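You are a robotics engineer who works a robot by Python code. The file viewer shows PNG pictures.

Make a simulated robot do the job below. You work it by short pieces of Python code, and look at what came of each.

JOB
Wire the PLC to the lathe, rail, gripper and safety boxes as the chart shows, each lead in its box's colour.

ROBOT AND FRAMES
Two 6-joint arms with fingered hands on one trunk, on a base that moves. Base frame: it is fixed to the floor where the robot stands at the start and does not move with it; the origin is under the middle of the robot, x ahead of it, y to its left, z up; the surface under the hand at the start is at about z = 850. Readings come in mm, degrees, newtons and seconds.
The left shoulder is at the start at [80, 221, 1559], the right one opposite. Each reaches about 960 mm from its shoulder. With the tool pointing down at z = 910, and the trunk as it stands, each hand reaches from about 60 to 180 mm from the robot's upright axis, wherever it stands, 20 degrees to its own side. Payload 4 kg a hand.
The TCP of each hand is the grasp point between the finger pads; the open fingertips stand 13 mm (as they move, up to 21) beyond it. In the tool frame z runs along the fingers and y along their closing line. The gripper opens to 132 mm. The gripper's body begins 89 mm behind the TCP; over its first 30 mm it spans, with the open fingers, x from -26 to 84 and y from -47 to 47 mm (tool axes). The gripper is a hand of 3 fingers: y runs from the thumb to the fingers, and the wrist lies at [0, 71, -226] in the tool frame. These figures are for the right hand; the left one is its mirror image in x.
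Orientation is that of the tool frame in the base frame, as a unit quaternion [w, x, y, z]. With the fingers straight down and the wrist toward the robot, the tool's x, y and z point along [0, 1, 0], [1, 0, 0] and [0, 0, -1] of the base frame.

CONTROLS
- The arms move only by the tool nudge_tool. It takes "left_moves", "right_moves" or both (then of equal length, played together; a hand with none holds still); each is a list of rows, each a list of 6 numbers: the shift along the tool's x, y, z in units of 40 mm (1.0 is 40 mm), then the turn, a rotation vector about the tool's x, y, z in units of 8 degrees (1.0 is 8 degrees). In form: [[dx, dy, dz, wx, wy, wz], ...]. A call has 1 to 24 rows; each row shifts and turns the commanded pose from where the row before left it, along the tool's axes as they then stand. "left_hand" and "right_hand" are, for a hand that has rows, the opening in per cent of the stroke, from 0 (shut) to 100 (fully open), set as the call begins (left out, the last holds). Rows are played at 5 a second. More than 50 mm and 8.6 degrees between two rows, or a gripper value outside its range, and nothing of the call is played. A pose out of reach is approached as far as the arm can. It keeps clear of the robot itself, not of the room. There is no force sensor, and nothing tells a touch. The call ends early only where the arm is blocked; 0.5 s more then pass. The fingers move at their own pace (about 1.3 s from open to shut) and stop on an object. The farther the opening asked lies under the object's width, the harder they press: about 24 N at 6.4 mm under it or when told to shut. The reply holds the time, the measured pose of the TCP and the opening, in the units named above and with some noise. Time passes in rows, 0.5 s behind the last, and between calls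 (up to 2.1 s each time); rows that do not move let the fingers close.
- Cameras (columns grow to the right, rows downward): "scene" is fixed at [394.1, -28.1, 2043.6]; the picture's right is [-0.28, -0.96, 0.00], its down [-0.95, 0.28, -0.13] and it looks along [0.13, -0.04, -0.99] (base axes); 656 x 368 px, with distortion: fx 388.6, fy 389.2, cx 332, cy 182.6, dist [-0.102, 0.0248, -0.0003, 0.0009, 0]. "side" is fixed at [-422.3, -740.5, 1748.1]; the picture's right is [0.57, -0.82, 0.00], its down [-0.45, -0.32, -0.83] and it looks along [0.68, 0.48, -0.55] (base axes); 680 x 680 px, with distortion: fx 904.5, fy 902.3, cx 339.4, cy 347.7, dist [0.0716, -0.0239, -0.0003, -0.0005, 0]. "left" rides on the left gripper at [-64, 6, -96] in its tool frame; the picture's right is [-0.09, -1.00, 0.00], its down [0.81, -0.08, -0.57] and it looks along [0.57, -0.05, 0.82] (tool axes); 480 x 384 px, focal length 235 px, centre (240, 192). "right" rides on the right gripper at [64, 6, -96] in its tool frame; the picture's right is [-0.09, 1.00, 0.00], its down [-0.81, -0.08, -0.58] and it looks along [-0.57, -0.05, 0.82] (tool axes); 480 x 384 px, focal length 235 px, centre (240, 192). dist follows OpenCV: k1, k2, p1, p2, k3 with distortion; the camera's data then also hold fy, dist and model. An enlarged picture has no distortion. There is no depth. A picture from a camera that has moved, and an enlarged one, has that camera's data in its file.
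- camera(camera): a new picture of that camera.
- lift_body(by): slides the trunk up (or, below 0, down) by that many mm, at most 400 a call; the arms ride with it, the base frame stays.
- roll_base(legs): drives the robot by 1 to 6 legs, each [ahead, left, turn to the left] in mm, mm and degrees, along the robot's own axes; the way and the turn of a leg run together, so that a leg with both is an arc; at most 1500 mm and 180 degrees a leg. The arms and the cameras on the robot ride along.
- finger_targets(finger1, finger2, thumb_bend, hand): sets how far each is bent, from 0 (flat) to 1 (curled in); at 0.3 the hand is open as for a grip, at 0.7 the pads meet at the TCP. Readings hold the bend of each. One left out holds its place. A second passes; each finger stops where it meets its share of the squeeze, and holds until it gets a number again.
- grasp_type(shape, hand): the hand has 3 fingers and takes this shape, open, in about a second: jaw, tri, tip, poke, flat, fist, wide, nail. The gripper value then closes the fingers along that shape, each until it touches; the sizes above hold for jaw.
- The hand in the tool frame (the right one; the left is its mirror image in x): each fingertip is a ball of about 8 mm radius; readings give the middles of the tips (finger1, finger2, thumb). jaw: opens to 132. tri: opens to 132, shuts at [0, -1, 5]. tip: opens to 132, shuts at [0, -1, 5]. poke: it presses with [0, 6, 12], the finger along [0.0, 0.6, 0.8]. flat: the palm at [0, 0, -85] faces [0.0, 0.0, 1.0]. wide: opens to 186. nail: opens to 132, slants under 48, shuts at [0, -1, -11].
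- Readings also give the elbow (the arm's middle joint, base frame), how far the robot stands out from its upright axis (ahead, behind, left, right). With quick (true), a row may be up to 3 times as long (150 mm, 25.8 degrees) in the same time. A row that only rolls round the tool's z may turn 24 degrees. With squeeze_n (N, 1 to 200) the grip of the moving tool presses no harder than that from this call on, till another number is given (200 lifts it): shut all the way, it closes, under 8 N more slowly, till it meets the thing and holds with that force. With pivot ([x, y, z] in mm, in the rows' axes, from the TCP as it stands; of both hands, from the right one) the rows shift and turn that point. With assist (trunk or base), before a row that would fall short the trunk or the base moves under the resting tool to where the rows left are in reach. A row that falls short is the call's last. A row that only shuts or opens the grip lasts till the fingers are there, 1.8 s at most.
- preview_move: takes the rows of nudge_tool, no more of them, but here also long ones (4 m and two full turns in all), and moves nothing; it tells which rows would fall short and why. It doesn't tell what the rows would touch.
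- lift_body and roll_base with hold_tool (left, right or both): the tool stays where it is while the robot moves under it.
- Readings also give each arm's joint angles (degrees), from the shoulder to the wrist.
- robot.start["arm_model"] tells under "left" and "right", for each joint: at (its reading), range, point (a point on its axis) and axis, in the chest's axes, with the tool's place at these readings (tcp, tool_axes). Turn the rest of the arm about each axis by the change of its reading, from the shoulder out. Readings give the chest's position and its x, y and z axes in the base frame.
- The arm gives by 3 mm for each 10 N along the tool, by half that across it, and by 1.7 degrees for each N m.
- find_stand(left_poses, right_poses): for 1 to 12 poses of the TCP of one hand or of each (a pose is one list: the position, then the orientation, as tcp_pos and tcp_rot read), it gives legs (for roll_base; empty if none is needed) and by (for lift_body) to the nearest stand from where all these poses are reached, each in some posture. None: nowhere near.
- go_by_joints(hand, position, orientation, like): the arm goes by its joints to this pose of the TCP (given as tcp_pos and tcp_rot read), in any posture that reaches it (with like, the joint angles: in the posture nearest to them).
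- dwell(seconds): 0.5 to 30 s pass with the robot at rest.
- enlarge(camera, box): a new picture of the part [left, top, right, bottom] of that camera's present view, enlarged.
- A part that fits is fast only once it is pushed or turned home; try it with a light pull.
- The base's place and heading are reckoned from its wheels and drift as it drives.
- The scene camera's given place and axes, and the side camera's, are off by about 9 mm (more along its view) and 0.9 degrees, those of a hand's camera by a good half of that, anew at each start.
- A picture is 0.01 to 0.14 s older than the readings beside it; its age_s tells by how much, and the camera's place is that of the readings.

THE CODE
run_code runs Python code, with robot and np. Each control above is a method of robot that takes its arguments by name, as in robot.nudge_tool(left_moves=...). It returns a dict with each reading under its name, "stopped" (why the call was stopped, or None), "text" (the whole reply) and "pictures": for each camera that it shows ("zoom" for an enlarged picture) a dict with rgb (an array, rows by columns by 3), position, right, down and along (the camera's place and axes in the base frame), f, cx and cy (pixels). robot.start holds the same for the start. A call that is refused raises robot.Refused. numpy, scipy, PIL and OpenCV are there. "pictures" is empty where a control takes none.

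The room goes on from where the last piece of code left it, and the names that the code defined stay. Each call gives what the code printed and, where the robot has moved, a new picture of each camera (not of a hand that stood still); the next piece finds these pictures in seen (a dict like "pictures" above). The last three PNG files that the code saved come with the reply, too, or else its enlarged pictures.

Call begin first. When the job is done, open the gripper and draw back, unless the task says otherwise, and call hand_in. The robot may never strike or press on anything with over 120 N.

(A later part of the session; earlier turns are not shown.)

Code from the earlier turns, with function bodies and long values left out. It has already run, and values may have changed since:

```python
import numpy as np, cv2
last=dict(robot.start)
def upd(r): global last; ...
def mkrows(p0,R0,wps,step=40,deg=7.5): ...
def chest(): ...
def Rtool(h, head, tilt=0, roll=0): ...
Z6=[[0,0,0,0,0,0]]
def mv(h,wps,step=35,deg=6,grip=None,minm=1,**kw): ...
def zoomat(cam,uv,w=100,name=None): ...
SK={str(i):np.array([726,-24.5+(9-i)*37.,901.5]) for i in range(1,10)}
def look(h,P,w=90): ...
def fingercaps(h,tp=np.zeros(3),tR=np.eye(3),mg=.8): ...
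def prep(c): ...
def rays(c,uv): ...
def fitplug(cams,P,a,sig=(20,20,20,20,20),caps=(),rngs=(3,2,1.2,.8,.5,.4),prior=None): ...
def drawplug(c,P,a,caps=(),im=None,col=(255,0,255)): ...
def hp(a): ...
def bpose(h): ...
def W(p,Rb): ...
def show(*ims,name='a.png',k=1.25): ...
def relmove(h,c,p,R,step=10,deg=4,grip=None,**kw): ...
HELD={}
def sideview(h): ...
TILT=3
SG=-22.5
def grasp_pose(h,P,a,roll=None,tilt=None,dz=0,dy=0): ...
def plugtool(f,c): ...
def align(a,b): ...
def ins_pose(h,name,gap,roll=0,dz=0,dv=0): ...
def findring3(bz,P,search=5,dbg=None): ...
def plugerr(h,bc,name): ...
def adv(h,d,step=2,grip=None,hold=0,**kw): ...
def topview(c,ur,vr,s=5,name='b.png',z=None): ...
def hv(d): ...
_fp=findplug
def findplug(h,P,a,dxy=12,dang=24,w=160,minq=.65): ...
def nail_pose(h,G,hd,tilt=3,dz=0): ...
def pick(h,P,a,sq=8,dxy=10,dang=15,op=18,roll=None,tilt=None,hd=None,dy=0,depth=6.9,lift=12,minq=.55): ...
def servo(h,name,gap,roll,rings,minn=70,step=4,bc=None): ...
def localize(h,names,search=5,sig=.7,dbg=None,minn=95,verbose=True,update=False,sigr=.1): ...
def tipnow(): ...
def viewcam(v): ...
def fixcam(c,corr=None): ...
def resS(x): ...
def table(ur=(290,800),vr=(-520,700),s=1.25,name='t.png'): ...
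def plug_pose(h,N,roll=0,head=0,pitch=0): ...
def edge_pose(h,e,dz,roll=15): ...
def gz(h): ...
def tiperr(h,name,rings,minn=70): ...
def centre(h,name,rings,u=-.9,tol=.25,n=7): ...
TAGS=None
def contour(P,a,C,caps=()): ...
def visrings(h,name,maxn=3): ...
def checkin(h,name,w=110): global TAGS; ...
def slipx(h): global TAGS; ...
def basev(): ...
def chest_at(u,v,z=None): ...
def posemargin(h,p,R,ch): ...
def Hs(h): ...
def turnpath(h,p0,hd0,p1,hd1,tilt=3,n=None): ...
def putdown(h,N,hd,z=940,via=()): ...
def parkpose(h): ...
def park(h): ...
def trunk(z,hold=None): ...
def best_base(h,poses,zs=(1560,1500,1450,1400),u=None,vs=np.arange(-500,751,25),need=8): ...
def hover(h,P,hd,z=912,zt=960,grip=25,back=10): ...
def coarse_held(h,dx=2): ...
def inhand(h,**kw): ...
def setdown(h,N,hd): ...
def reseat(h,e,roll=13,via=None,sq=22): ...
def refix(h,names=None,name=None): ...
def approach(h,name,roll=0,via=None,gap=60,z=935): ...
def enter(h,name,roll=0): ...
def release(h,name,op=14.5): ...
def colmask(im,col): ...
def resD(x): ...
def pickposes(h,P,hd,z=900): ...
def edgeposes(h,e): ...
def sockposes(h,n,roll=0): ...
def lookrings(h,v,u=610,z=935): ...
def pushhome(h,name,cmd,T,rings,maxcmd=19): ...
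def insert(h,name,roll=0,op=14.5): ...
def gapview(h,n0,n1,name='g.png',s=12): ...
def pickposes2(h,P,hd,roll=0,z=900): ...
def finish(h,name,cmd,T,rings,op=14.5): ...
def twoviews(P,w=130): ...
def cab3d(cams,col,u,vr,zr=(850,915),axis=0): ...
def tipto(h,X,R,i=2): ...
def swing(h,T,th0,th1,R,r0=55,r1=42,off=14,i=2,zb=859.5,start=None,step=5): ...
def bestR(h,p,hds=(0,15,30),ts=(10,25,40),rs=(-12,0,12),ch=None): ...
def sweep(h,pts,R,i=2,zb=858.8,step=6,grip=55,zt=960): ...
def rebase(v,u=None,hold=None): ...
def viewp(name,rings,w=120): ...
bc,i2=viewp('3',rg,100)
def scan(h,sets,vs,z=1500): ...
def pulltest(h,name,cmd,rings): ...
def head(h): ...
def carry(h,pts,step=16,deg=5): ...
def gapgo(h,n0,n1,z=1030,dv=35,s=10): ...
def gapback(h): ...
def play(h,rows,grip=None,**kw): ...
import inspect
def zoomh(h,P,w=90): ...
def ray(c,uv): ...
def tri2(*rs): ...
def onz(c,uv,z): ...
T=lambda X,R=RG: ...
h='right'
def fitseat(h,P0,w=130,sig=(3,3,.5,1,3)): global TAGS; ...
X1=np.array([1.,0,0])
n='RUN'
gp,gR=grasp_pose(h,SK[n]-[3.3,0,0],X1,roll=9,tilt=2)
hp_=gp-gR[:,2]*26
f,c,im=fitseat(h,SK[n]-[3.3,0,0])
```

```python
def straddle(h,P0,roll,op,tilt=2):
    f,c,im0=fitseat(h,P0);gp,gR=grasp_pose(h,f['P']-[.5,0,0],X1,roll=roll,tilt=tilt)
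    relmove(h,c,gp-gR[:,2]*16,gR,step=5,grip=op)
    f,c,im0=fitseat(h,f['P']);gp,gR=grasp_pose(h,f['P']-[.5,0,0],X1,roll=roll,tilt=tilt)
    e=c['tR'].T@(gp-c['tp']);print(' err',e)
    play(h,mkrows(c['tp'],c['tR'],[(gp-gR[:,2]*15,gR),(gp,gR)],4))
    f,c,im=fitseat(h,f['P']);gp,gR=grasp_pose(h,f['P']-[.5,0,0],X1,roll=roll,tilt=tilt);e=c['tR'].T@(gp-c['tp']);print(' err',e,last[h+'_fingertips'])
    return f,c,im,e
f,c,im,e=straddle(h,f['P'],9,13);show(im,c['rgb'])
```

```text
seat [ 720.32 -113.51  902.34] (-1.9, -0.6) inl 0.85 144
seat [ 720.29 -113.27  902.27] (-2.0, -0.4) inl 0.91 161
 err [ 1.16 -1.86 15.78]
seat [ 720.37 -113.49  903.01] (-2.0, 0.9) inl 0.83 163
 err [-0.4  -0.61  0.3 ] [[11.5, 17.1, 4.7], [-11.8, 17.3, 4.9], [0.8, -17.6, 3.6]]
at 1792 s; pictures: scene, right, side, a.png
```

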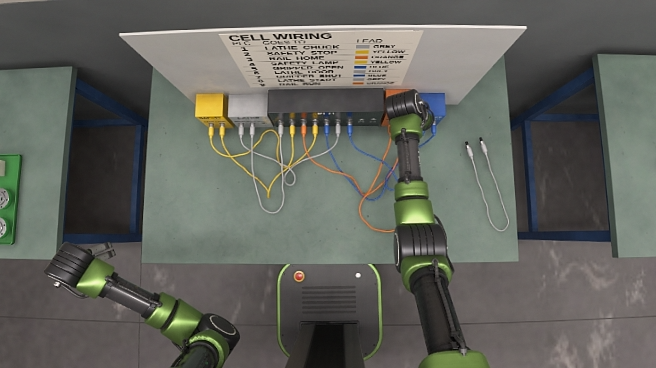

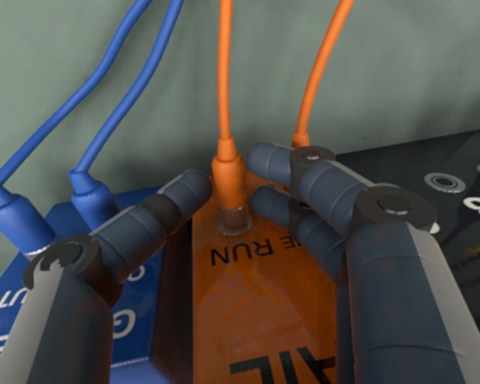

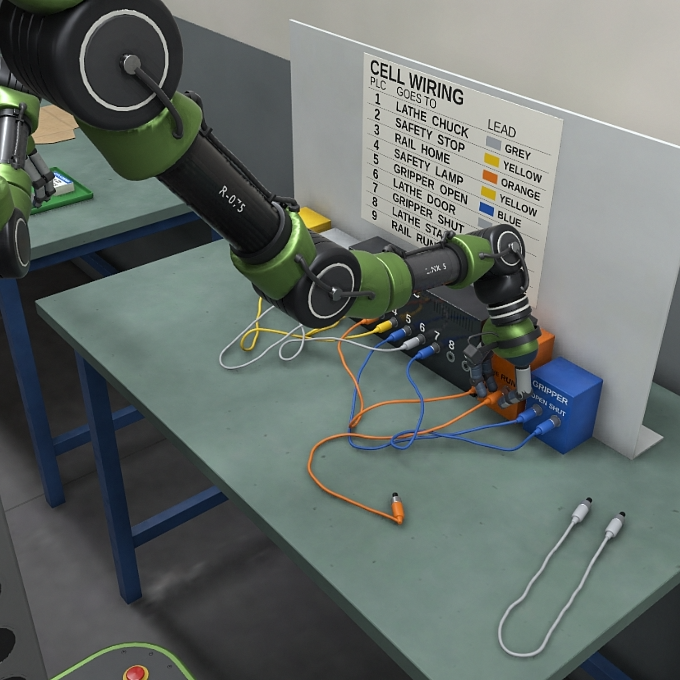

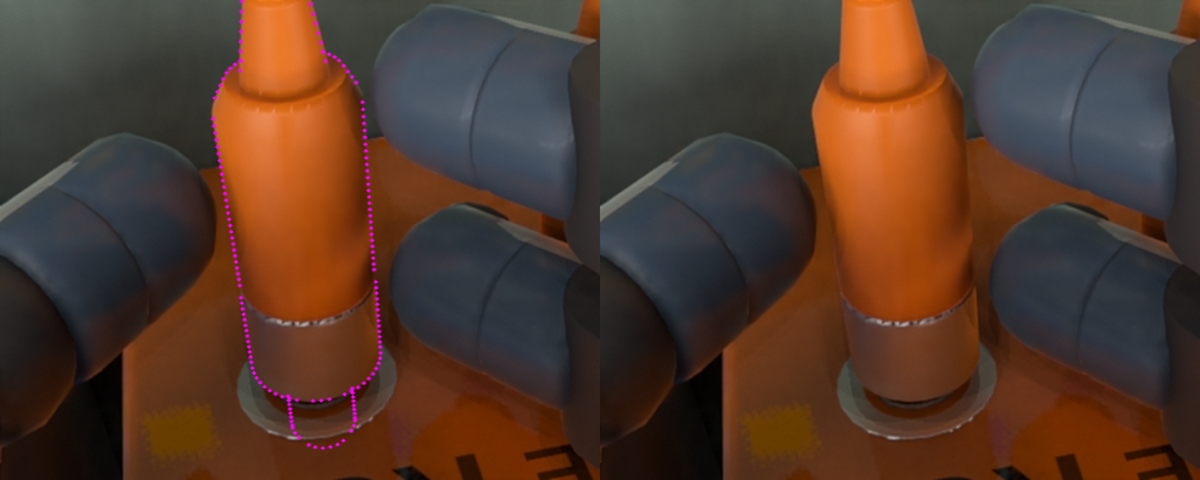

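```python
adv(h,[0,-.6,0],step=2)
upd(robot.nudge_tool(right_moves=Z6*5,right_hand=0,squeeze_n=16));print(last[h+'_grip_width'],last[h+'_fingertips'])
ims=[];tot=0
for d in(3,2.5,2):
    adv(h,[d,0,0],step=1.5);tot+=d;upd(robot.dwell(seconds=.5));bc,dd=localize(h,['9','8'],minn=60,verbose=False);print(tot,bc['tp'],dd);ims.append(zoomat(h,(238,205),100)['rgb'])
show(*ims)
```

```text
13.2 [[11.7, 12.4, 3.8], [-11.9, 13.6, 5.0], [-0.6, -11.5, 3.0]]
3 [ 697.18 -113.66  908.12] [-0.31  0.85 -0.19]
5.5 [ 698.22 -113.46  907.87] [-0.43  0.48 -0.61]
7.5 [ 699.64 -113.58  907.99] [-0.43  0.51 -0.87]
at 1797 s; pictures: scene, right, side, a.png
```

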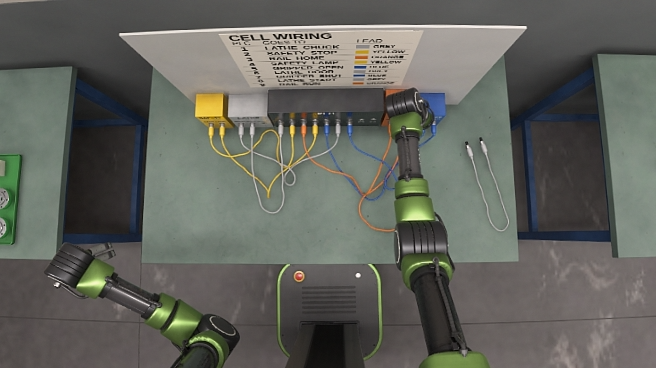

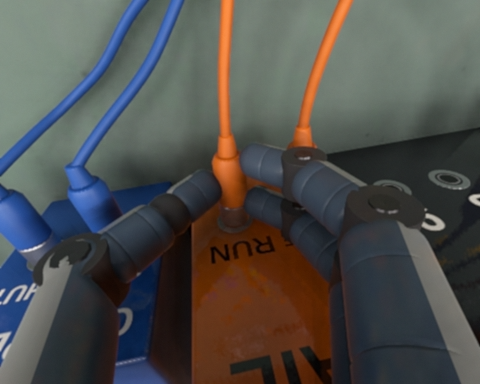

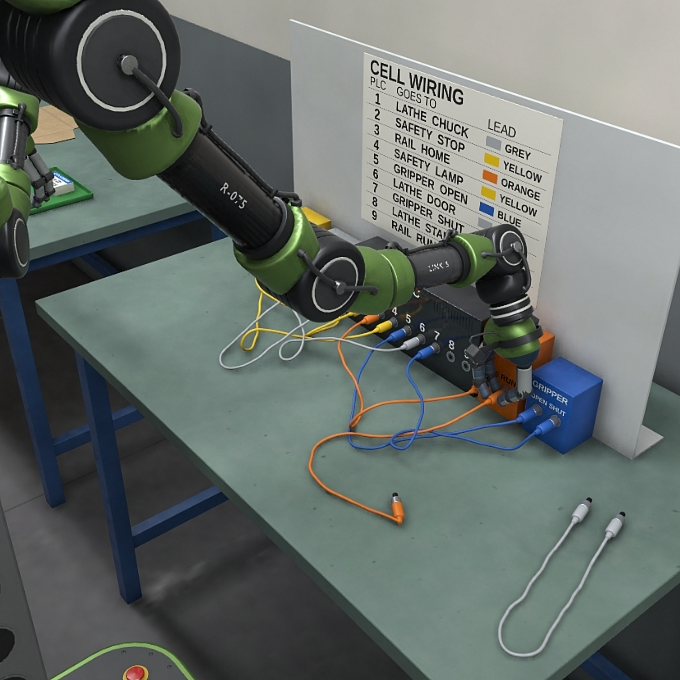

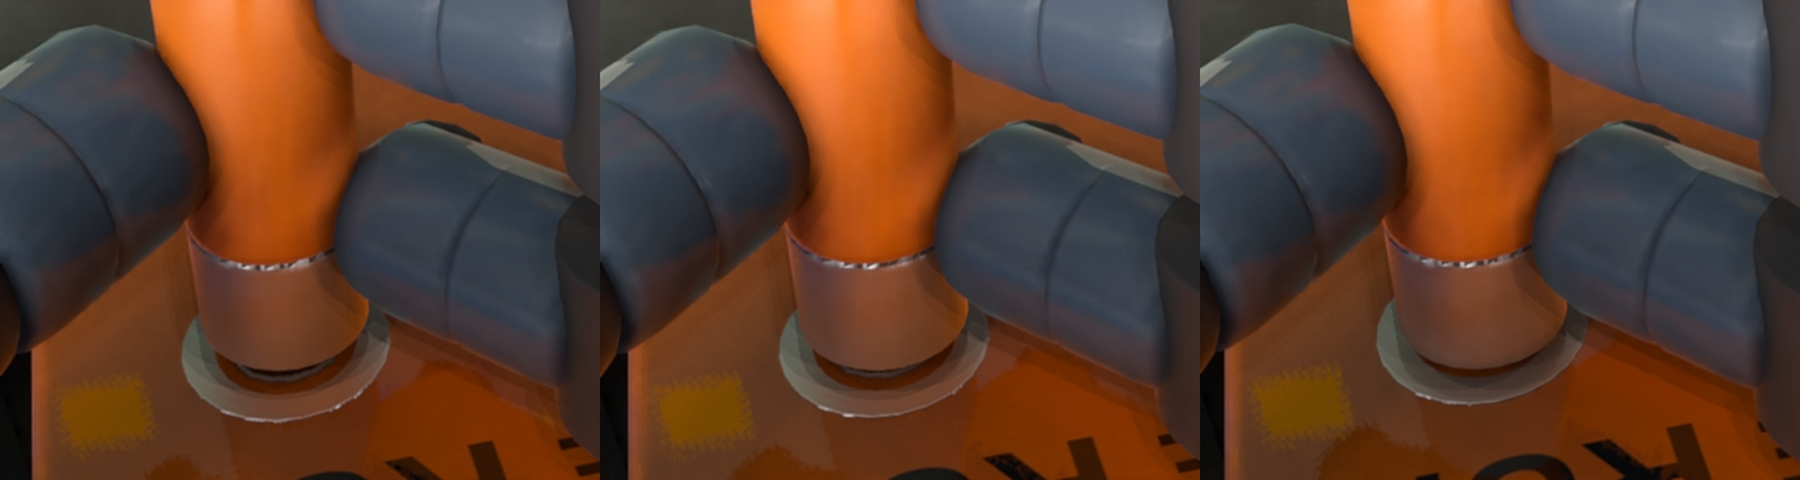

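```python
ims=[]
for d in(2,2):
    adv(h,[d,0,0],step=1.5);tot+=d;upd(robot.dwell(seconds=.5));bc,dd=localize(h,['9','8'],minn=60,verbose=False);print(tot,bc['tp'],dd);ims.append(zoomat(h,(238,205),100)['rgb'])
show(*ims)
```

```text
9.5 [ 700.86 -114.07  908.17] [ 0.2  -0.38 -0.54]
11.5 [ 701.43 -114.5   908.48] [-0.48  0.07 -0.02]
at 1800 s; pictures: scene, side, a.png
```

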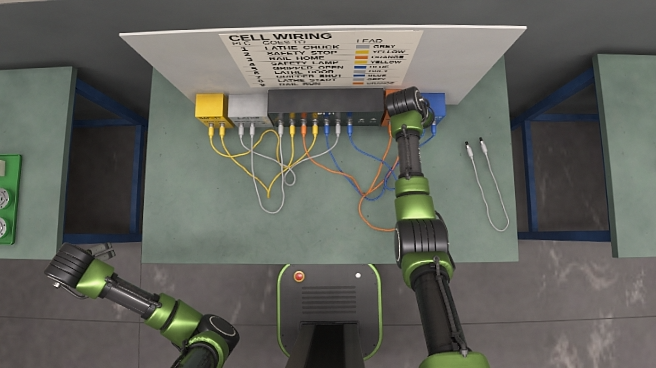

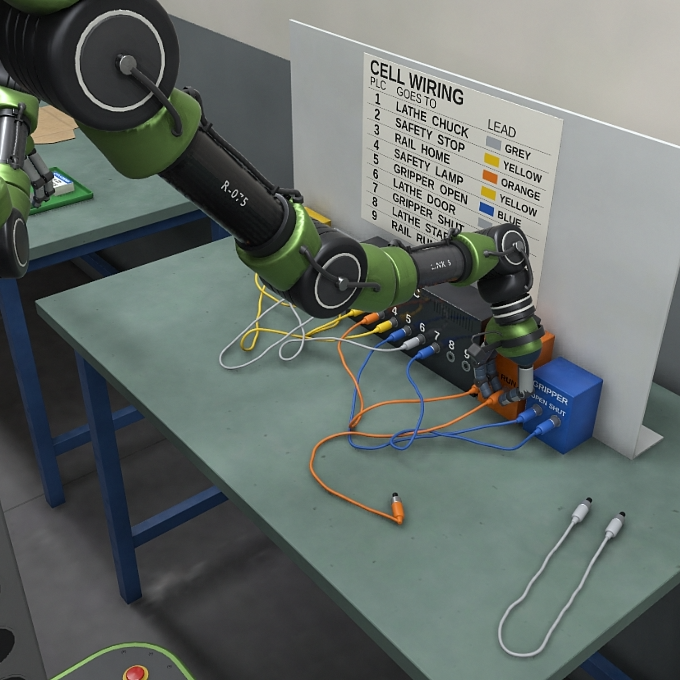

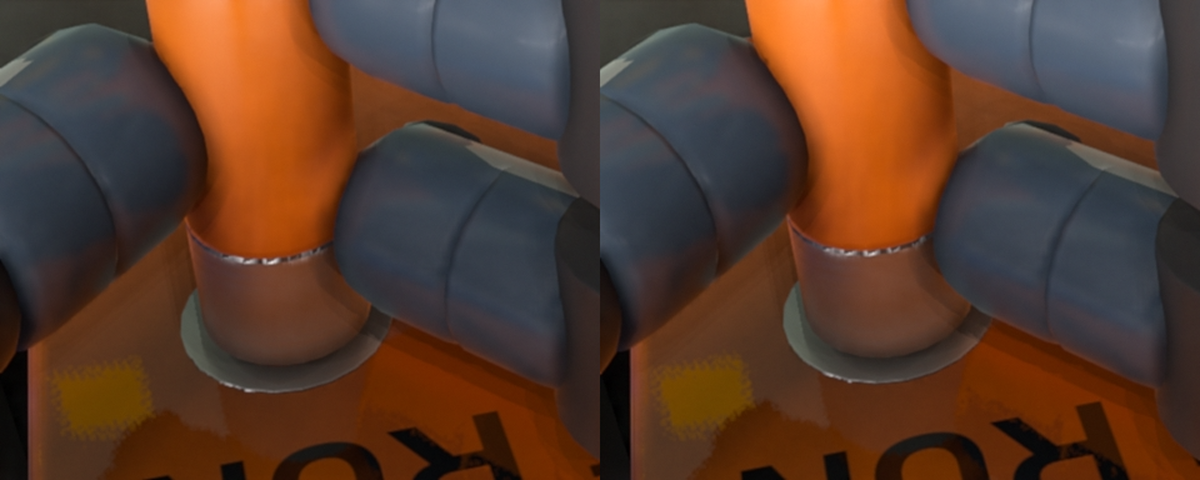

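```python
adv(h,[-5,0,0],step=2)
def unhand(h,op):
    upd(robot.nudge_tool(**{h+'_moves':Z6*3,h+'_hand':op}))
    p,R=bpose(h);p1=p+[-1.5,0,0];p2=p1-R[:,2]*20+[-2,0,0];p3=p2+[-12,0,16]
    play(h,mkrows(p,R,[(p1,R),(p2,R),(p3,R)],6));upd(robot.nudge_tool(**{h+'_moves':Z6*2,h+'_hand':45}))
unhand(h,13);a,b=checkin(h,'RUN');show(a,b)
```

```text
no rings
RUN CHECK nut-socket [ 0.29 -0.59  0.6 ] axis (-0.4, 1.6) inl 0.99 135 rings None
at 1806 s; pictures: scene, right, side, a.png
```

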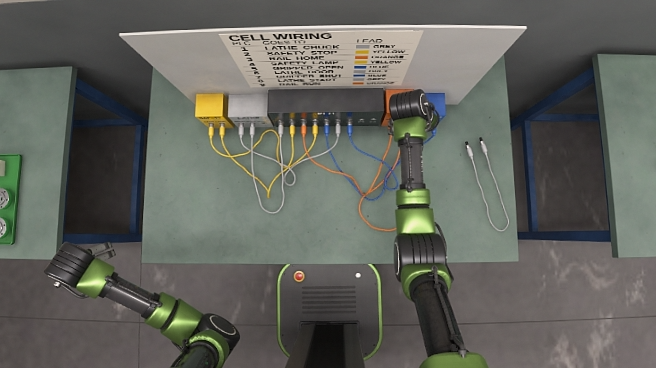

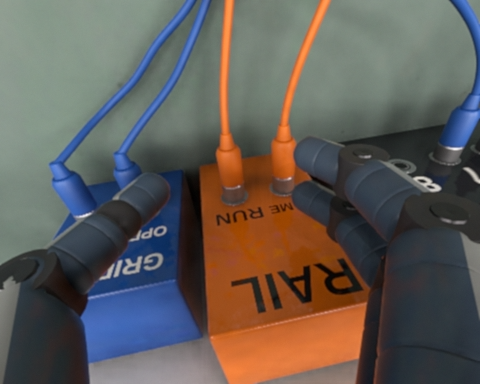

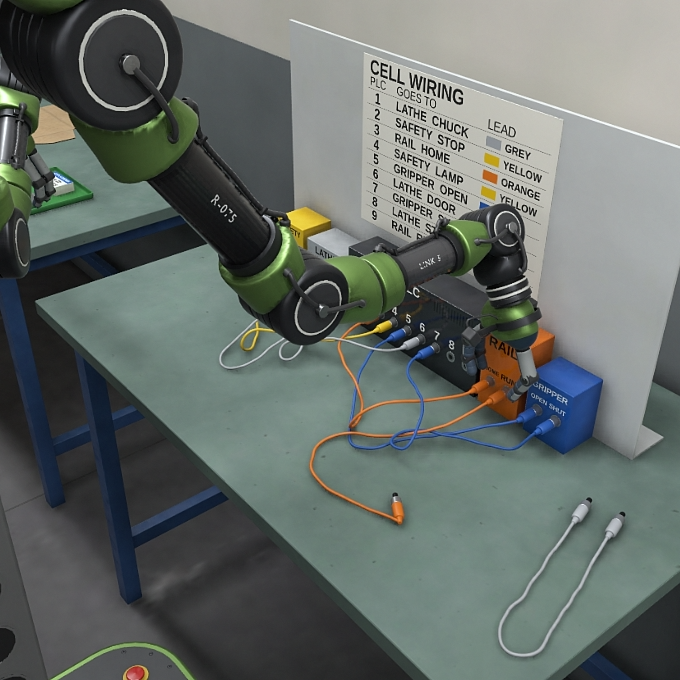

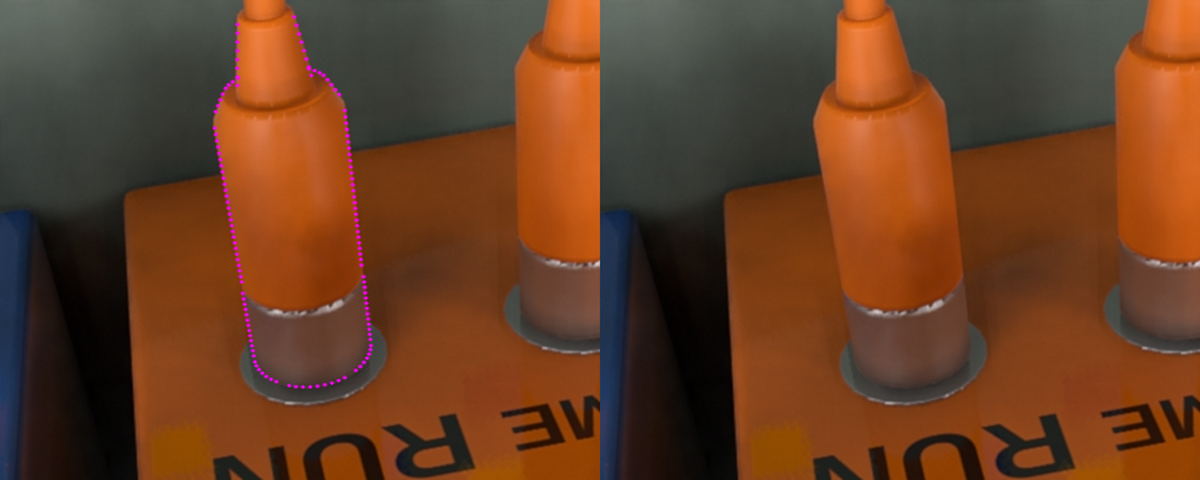

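```python
p,R=bpose(h);mv(h,[W([650,p[1],985],Rtool(h,0,3))],step=25,deg=6,grip=25)
P=[658,-323];hd=15
hover(h,P,hd)
pick(h,P,hv(hd),sq=6,op=18,lift=12)
```

```text
plug [ 656.86 -325.36  858.1 ] (15.4, -0.8) coarse 0.88 inl 0.99 167
plug [ 657.81 -326.15  857.97] (15.3, -1.0) coarse 0.88 inl 0.98 161
plug [ 658.56 -326.05  858.25] (15.4, -0.9) coarse 0.87 inl 0.98 163
 in tool [-21.87  -0.43   8.53] [ 0.   -0.44  7.  ] err [ 0.59 -0.13  0.43]
held: nut [-21.93  -0.88   8.23] tip [-33.91  -1.29   8.89] yaw -2.0 pitch 3.1 inl 0.9 107 w 10.7
[[12.2, 13.6, 5.1], [-11.6, 12.9, 5.3], [0.1, -13.6, 3.0]]
at 1817 s; pictures: scene, right, side, a.png
```

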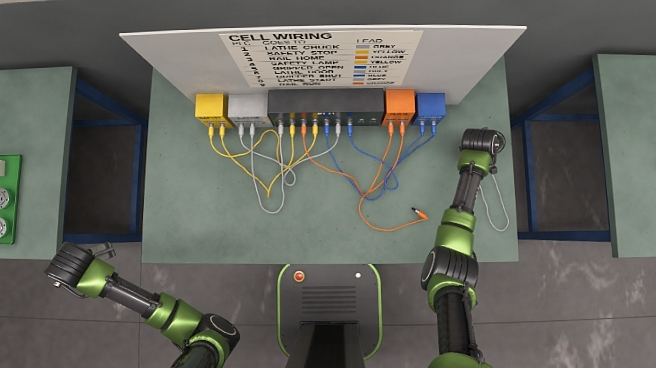

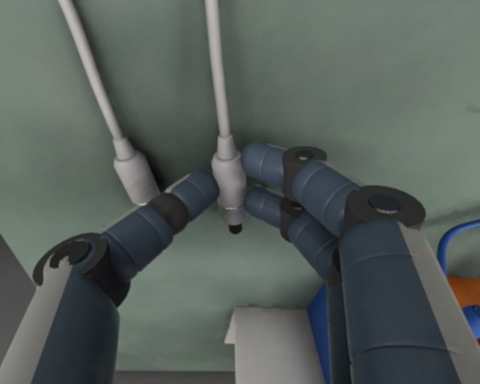

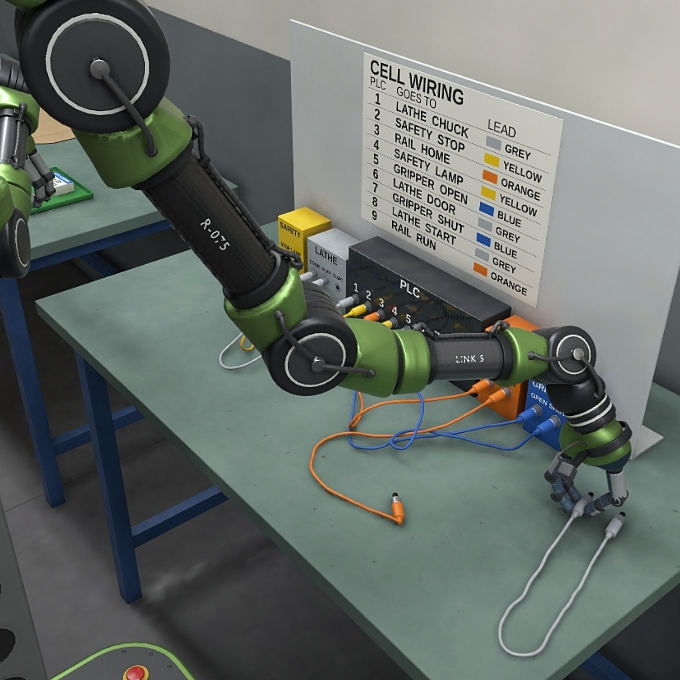

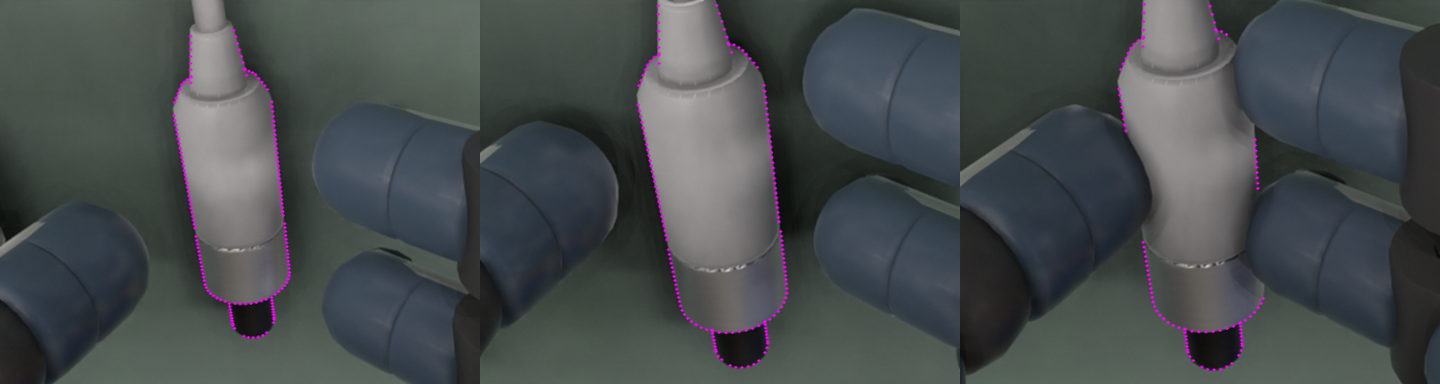

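```python
reseat(h,'GRIPR')
table((280,800),(-480,200),1.3,'t.png')
```

```text
held: nut [-21.95  -0.86   7.98] tip [-33.93  -1.24   8.53] yaw -1.8 pitch 2.6 inl 0.83 103 w 10.6
  push 5 gz 5.91 q 0.83 w 11.2
  push 6 gz 5.83 q 0.83 w 11.2
  push 7 gz 5.54 q 0.85 w 11.3
  push 8 gz 2.99 q 0.89 w 11.5
held: nut [-22.04  -0.37   4.01] tip [-34.02  -0.77   4.62] yaw -1.9 pitch 2.9 inl 0.88 111 w 11.2
  gz 2.88 [[12.3, 12.5, 5.0], [-11.4, 13.4, 4.8], [-0.2, -13.4, 3.1]]
at 1829 s; pictures: scene, right, side, r.png, t.png
```

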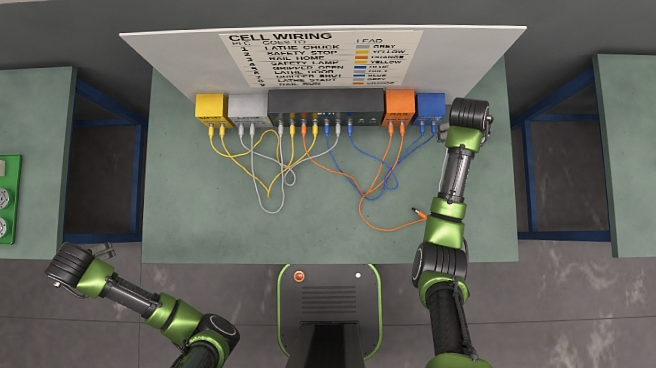

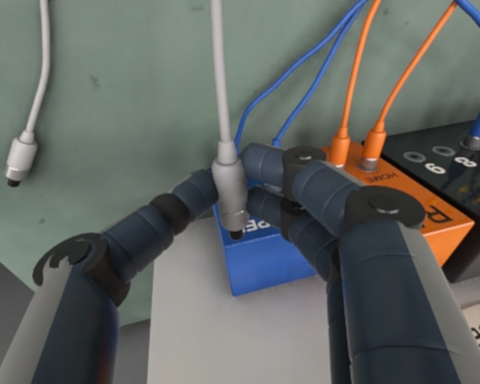

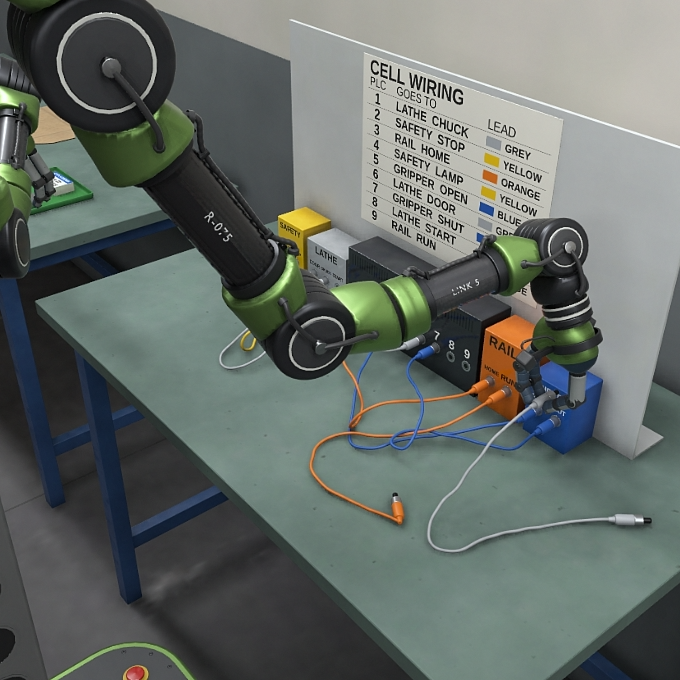

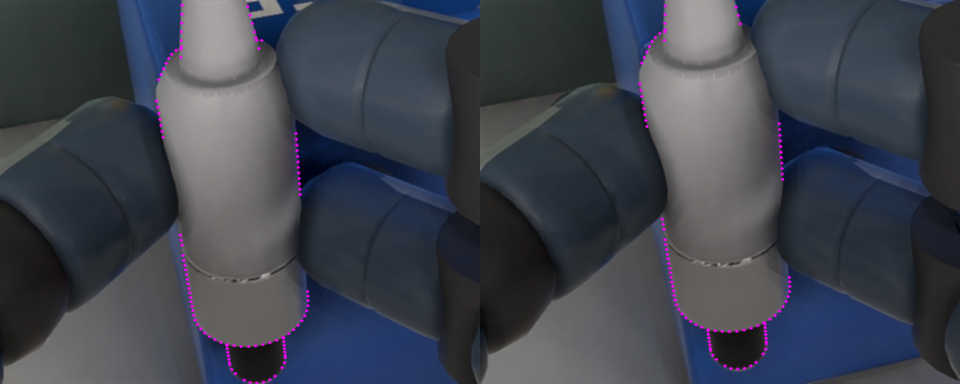

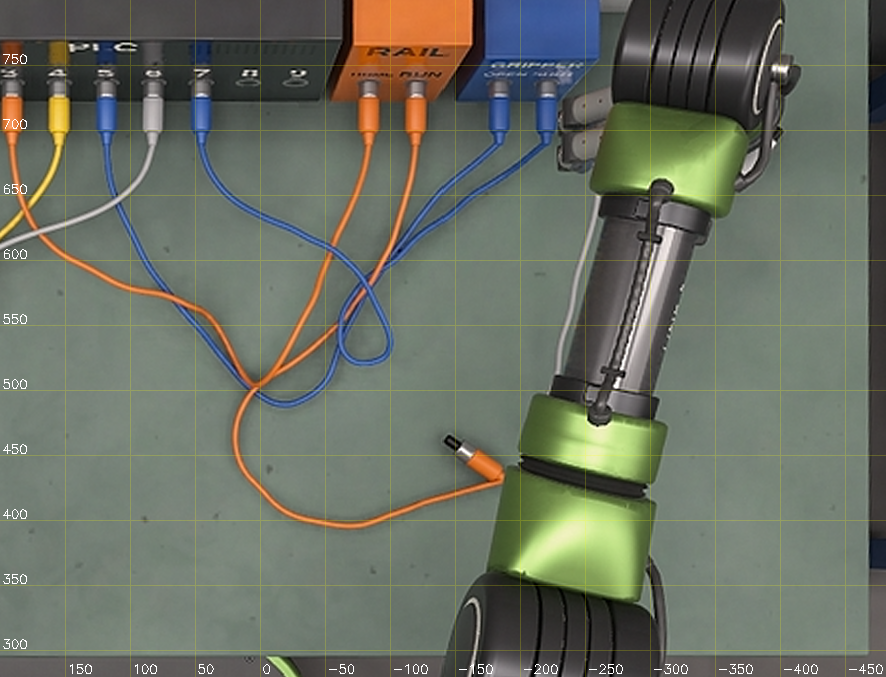

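```python
p,R=bpose(h);print(p)
mv(h,[W([640,p[1],1020],Rtool(h,0,3,8)),W([650,-100,1020],Rtool(h,0,3,8)),W([660,5,1000],Rtool(h,0,2,12))],step=16,deg=5)
im=approach(h,'8',roll=14,z=965,gap=31);show(im)
```

```text
[ 657.18 -227.08  984.1 ]
held: nut [-22.21  -0.67   4.31] tip [-34.18  -1.12   5.01] yaw -2.2 pitch 3.4 inl 0.92 105 w 11.2
  gz 2.99
at 1835 s; pictures: scene, right, side, a.png
```

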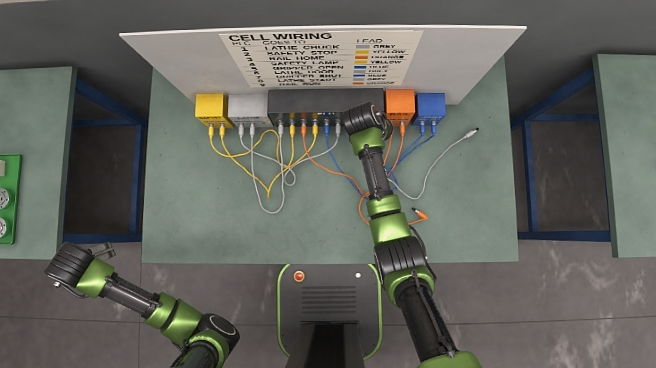

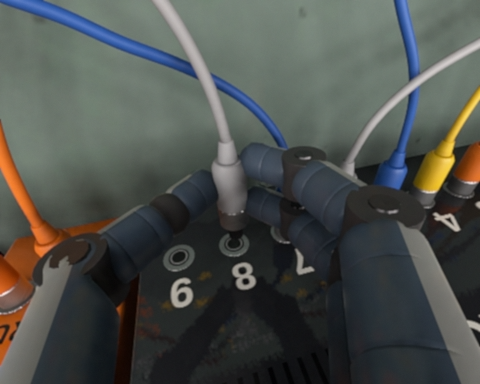

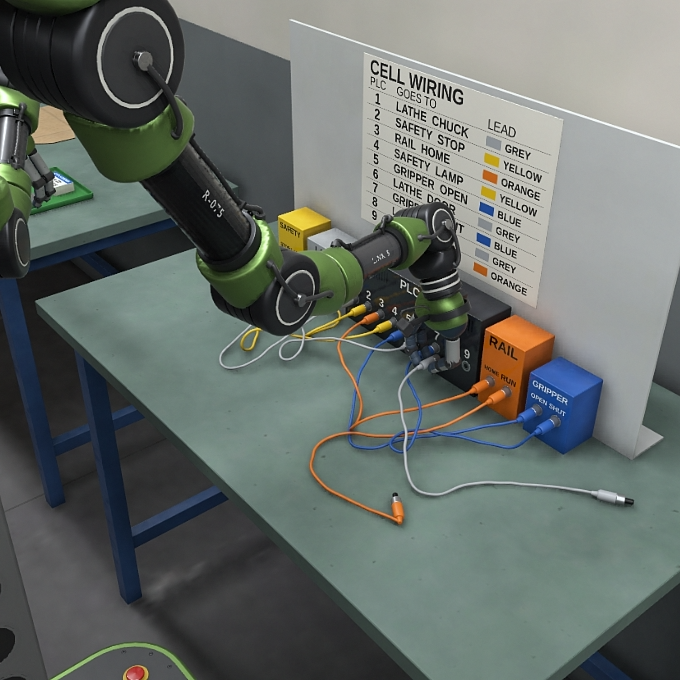

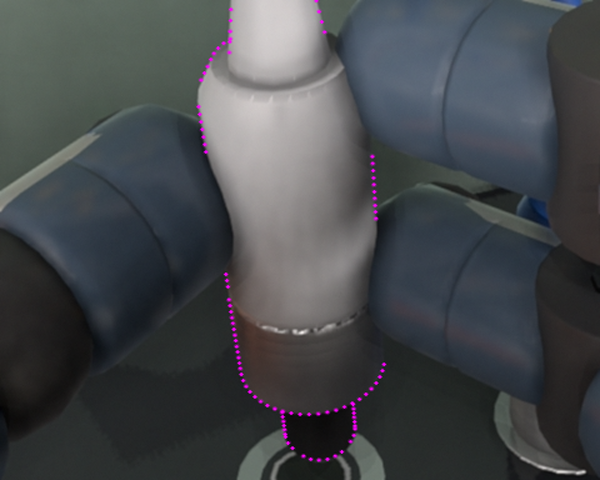

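```python
insert(h,'8',roll=14,op=14)
```

```text
held: nut [-22.22  -1.11   4.46] tip [-34.19  -1.51   5.24] yaw -1.9 pitch 3.7 inl 0.9 109 w 11.2
rings {'9': (9.46, 158), '8': (9.46, 158)} d [-0.36  0.59  0.32 -0.04 -0.01  0.04] chi 0.39
nut-socket [-27.42   0.6   -0.99] tip-socket [-15.43   0.68  -1.11] axis (0.4, -0.6)
  rings ['9', '8']
  centred [-0.88  0.16  0.06] n 3 rings 2
  cmd 1.9 tip [ 1.22 -0.06  0.46]
  cmd 3.4 tip [ 2.59 -0.16  0.44]
  cmd 6.4 tip [ 3.53 -0.23  0.22] 2
  cmd 9.4 tip [ 6.22 -0.32 -0.15] 2
  cmd 11.4 tip [ 6.96  0.04 -0.68] 1
  cmd 13.4 tip [ 8.44  0.23 -1.17] 1
  cmd 15.4 tip [12.37 -0.02 -1.1 ] 1
  cmd 17.4 tip [12.74  0.   -0.65] 1
  slip -0.85 q 0.77
no rings
  pull: tip [12.02  0.19  0.5 ] None
8 CHECK nut-socket [-0.33 -0.03 -0.22] axis (0.2, -0.8) inl 0.91 137 rings 1
at 1855 s; pictures: scene, right, side, a.png
```

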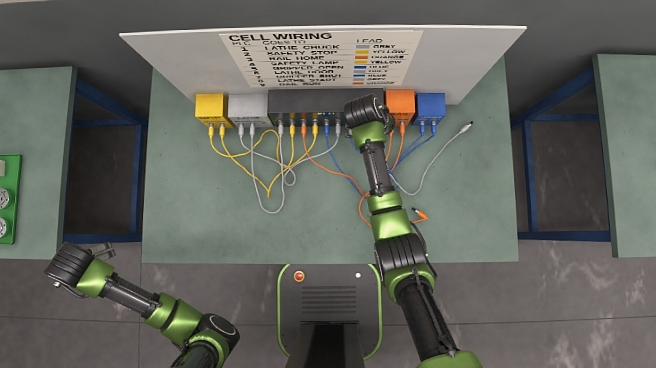

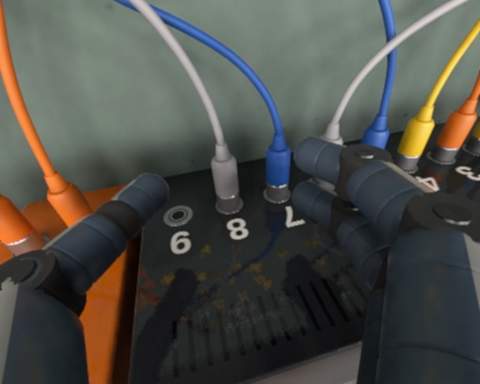

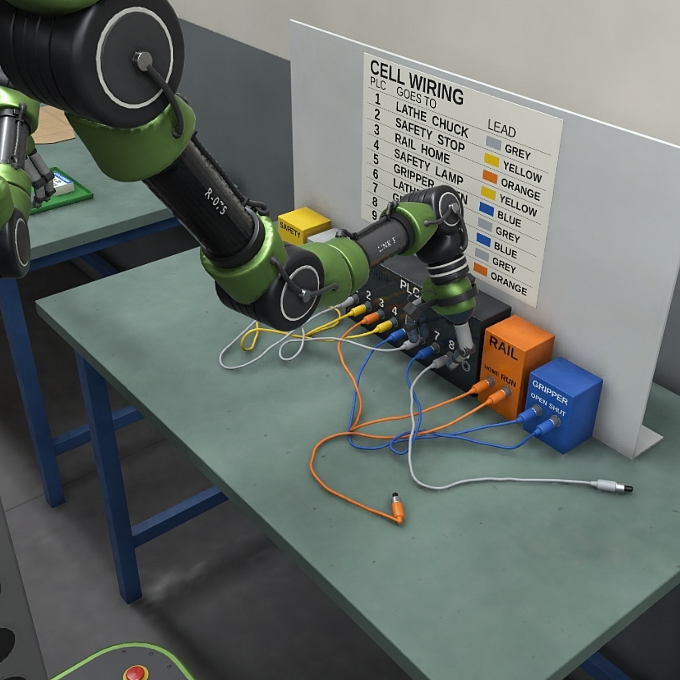

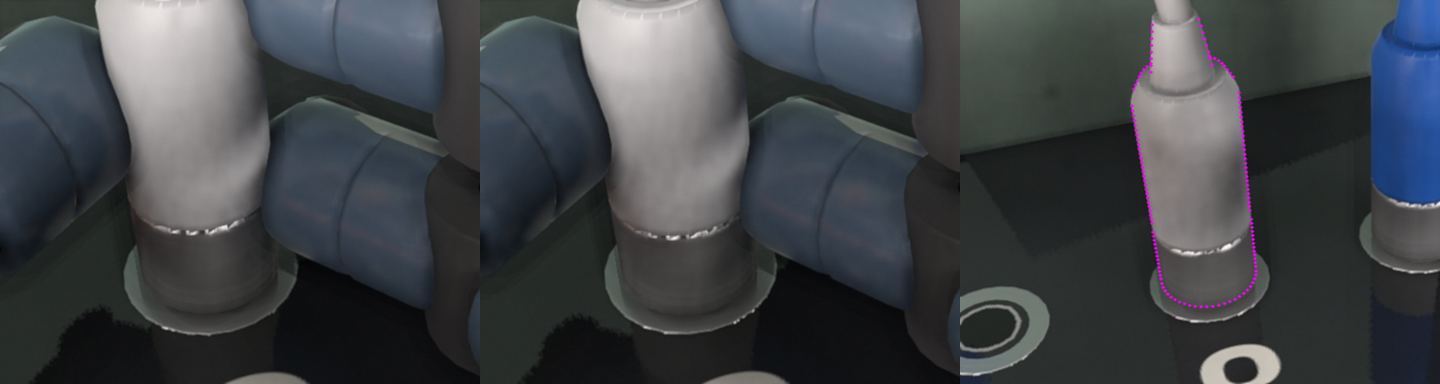

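```python
park(h);table((280,800),(-480,400),1.3,'t.png')
```

```text
at 1859 s; pictures: scene, right, side, t.png
```

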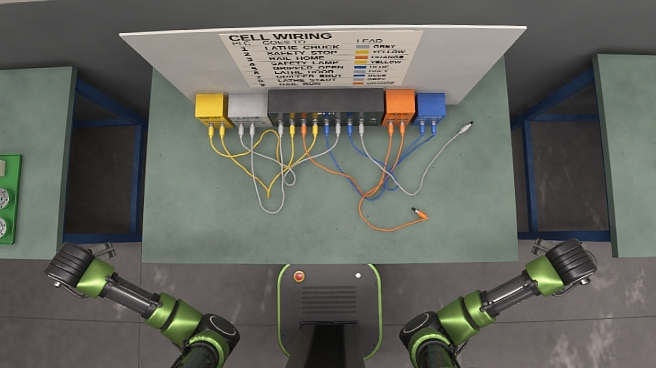

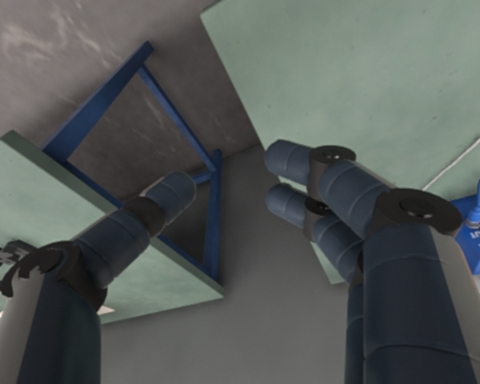

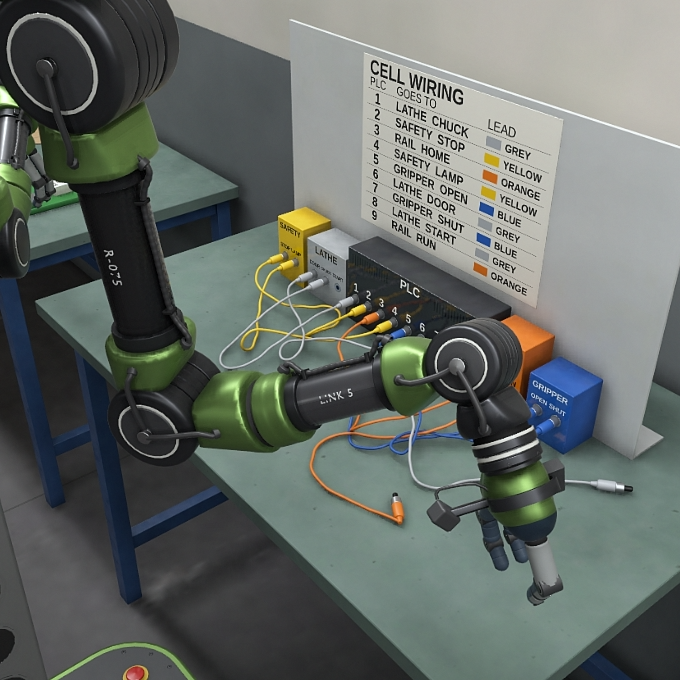

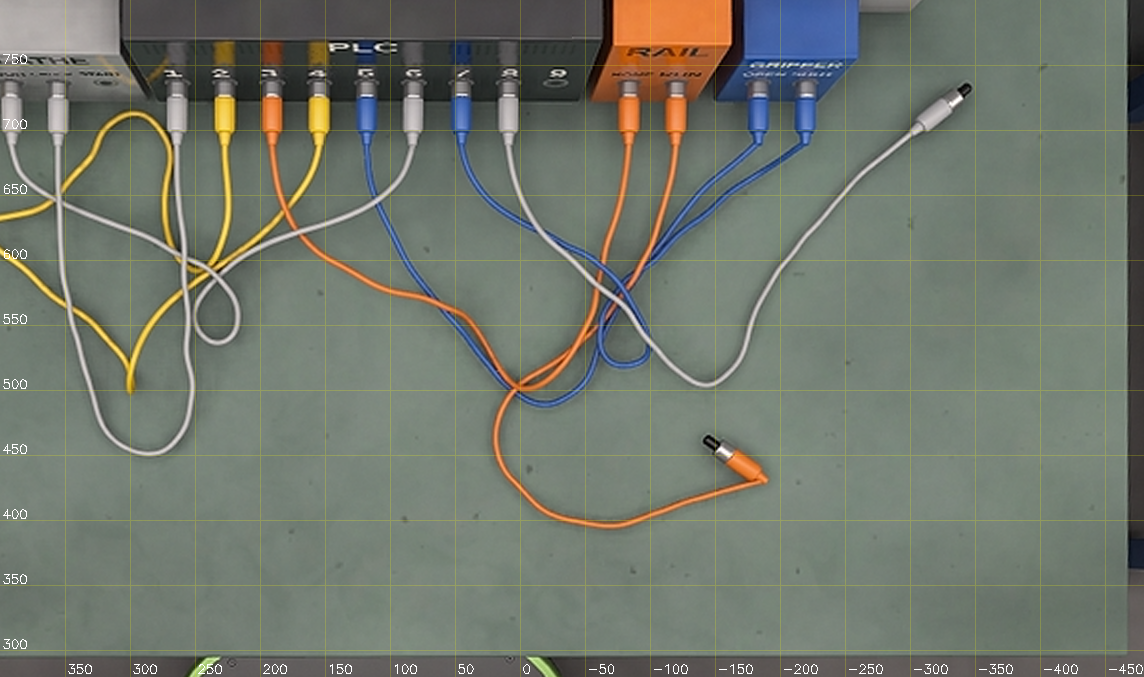

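```python
P=[727,-337];hd=-48
vs=np.arange(-600,751,50)
for hh,ro in(('right',14),('left',9)):
    print(hh)
    for z in(1528,1450):
        scan(hh,{'pick':pickposes(hh,P,hd)},np.arange(-650,351,50),z)
    scan(hh,{'GRIPR':edgeposes(hh,'GRIPR')},np.arange(-650,351,50),1528)
    scan(hh,{'START':sockposes(hh,'START',ro)},np.arange(-150,751,50),1528)
```

```text
right
pick [(-650, -99), (-600, -99), (-550, -99), (-500, -99), (-450, -99), (-400, -99), (-350, -99), (-300, -99), (-250, -99), (-200, -99), (-150, -99), (-100, -99), (-50, -99), (0, -99), (50, -99), (100, -99), (150, -99), (200, -99), (250, -99), (300, -99), (350, -99)]
pick [(-650, -99), (-600, -99), (-550, -99), (-500, -99), (-450, -99), (-400, -99), (-350, -99), (-300, -99), (-250, -99), (-200, -99), (-150, -99), (-100, -99), (-50, -99), (0, -99), (50, -99), (100, -99), (150, -99), (200, -99), (250, -99), (300, -99), (350, -99)]
GRIPR [(-650, -99), (-600, -99), (-550, -99), (-500, -99), (-450, -99), (-400, -99), (-350, -99), (-300, -99), (-250, -99), (-200, 10), (-150, 11), (-100, 13), (-50, 14), (0, 17), (50, 19), (100, 22), (150, 22), (200, 14), (250, -4), (300, -99), (350, -99)]
START [(-150, -99), (-100, -99), (-50, -99), (0, -99), (50, -99), (100, -99), (150, -99), (200, -99), (250, -99), (300, -99), (350, 9), (400, 17), (450, 19), (500, 21), (550, 23), (600, 25), (650, 22), (700, 16), (750, 5)]
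left
pick [(-650, 24), (-600, 25), (-550, 25), (-500, 23), (-450, 19), (-400, 11), (-350, -99), (-300, -99), (-250, -99), (-200, -99), (-150, -99), (-100, -99), (-50, -99), (0, -99), (50, -99), (100, -99), (150, -99), (200, -99), (250, -99), (300, -99), (350, -99)]
pick [(-650, 31), (-600, 36), (-550, 42), (-500, 43), (-450, 40), (-400, 36), (-350, 29), (-300, 19), (-250, 0), (-200, -99), (-150, -99), (-100, -99), (-50, -99), (0, -99), (50, -99), (100, -99), (150, -99), (200, -99), (250, -99), (300, -99), (350, -99)]
GRIPR [(-650, 18), (-600, 21), (-550, 21), (-500, 17), (-450, 14), (-400, 5), (-350, -99), (-300, -99), (-250, -99), (-200, -99), (-150, -99), (-100, -99), (-50, -99), (0, -99), (50, -99), (100, -99), (150, -99), (200, -99), (250, -99), (300, -99), (350, -99)]
START [(-150, 9), (-100, 15), (-50, 18), (0, 18), (50, 17), (100, 12), (150, 1), (200, -99), (250, -99), (300, -99), (350, -99), (400, -99), (450, -99), (500, -99), (550, -99), (600, -99), (650, -99), (700, -99), (750, -99)]
at 1859 s; pictures: none, as the robot has not moved
```

```python
LASTD={}
def tiperr(h,name,rings,minn=70):
    bc,d=localize(h,rings,minn=minn,verbose=False)
    if d is None:
        if name not in LASTD: raise Exception('no rings')
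        bc=dict(bc);bc['tp']=bc['tp']+np.mean(LASTD[name][-4:],0);bc['nr']=0
    else: LASTD.setdefault(name,[]).append(d)
    P,a=HELD[h];T=bc['tp']+bc['tR']@(P+12*a)-SK[name];return T,bc
h='left'
rebase(-470);trunk(1500)
print(chest()[0],bpose('left')[0],bpose('right')[0])
```

```text
base [  50.22 -461.85 1527.7 ] [-80.6, -458.3, -15.5] None
[ -77.4 -460.5 1499.6] [ 339.88  124.9  1027.4 ] [  341.98 -1055.33  1026.  ]
at 1864 s; pictures: scene, right, left, side
```

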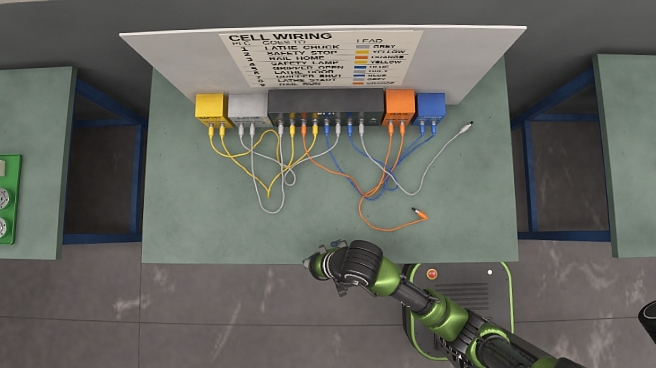

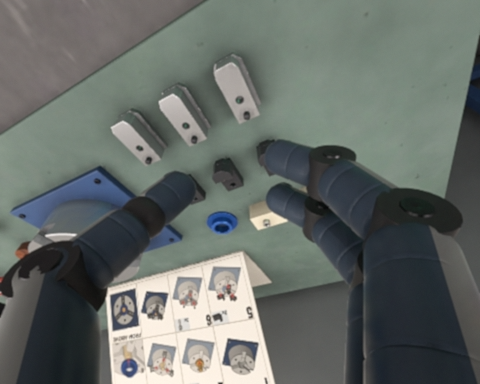

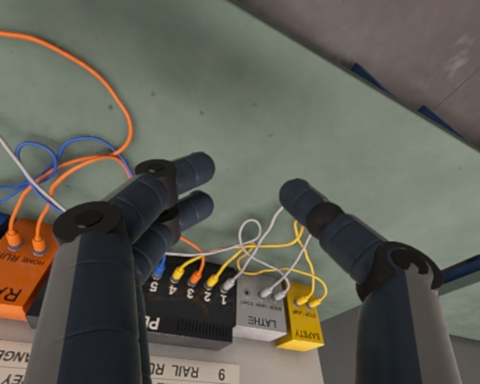

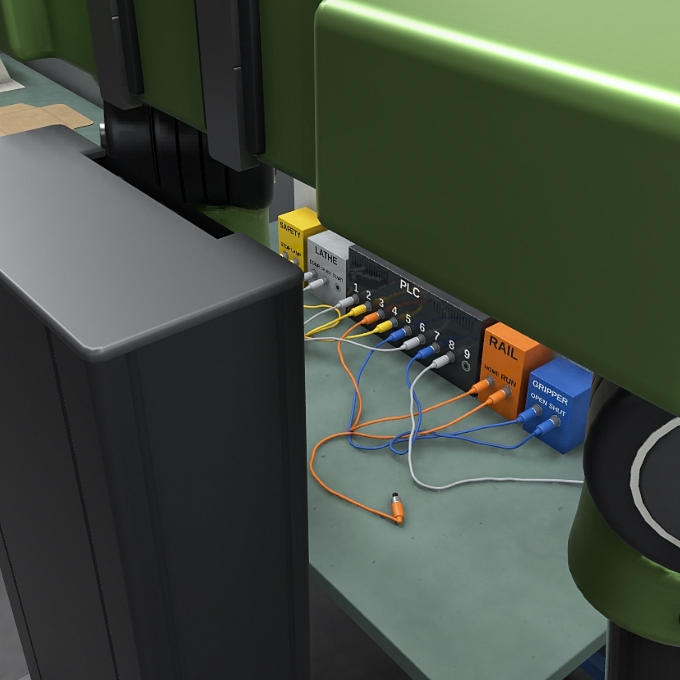

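```python
p,R=bpose(h);mv(h,turnpath(h,p,head(h),[500,0,1000],0)+[W([620,-24,965],Rtool(h,0,8))],step=40,deg=7,grip=50)
refix(h,['9'])
P=[727,-337];hd=-48
hover(h,P,hd,z=915,zt=975)
f,c,im=findplug(h,P,hv(hd),12,15,160,.55);show(im)
```

```text
rings {'9': (9.45, 158)} d [-0.98 -9.43 -0.28 -0.05  0.01 -0.08] chi 0.64
  frame -15.86 [4.53 8.22 0.28]
plug [ 724.05 -337.53  858.31] (-51.3, -0.3) coarse 0.8 inl 0.95 167
at 1871 s; pictures: scene, left, side, a.png
```

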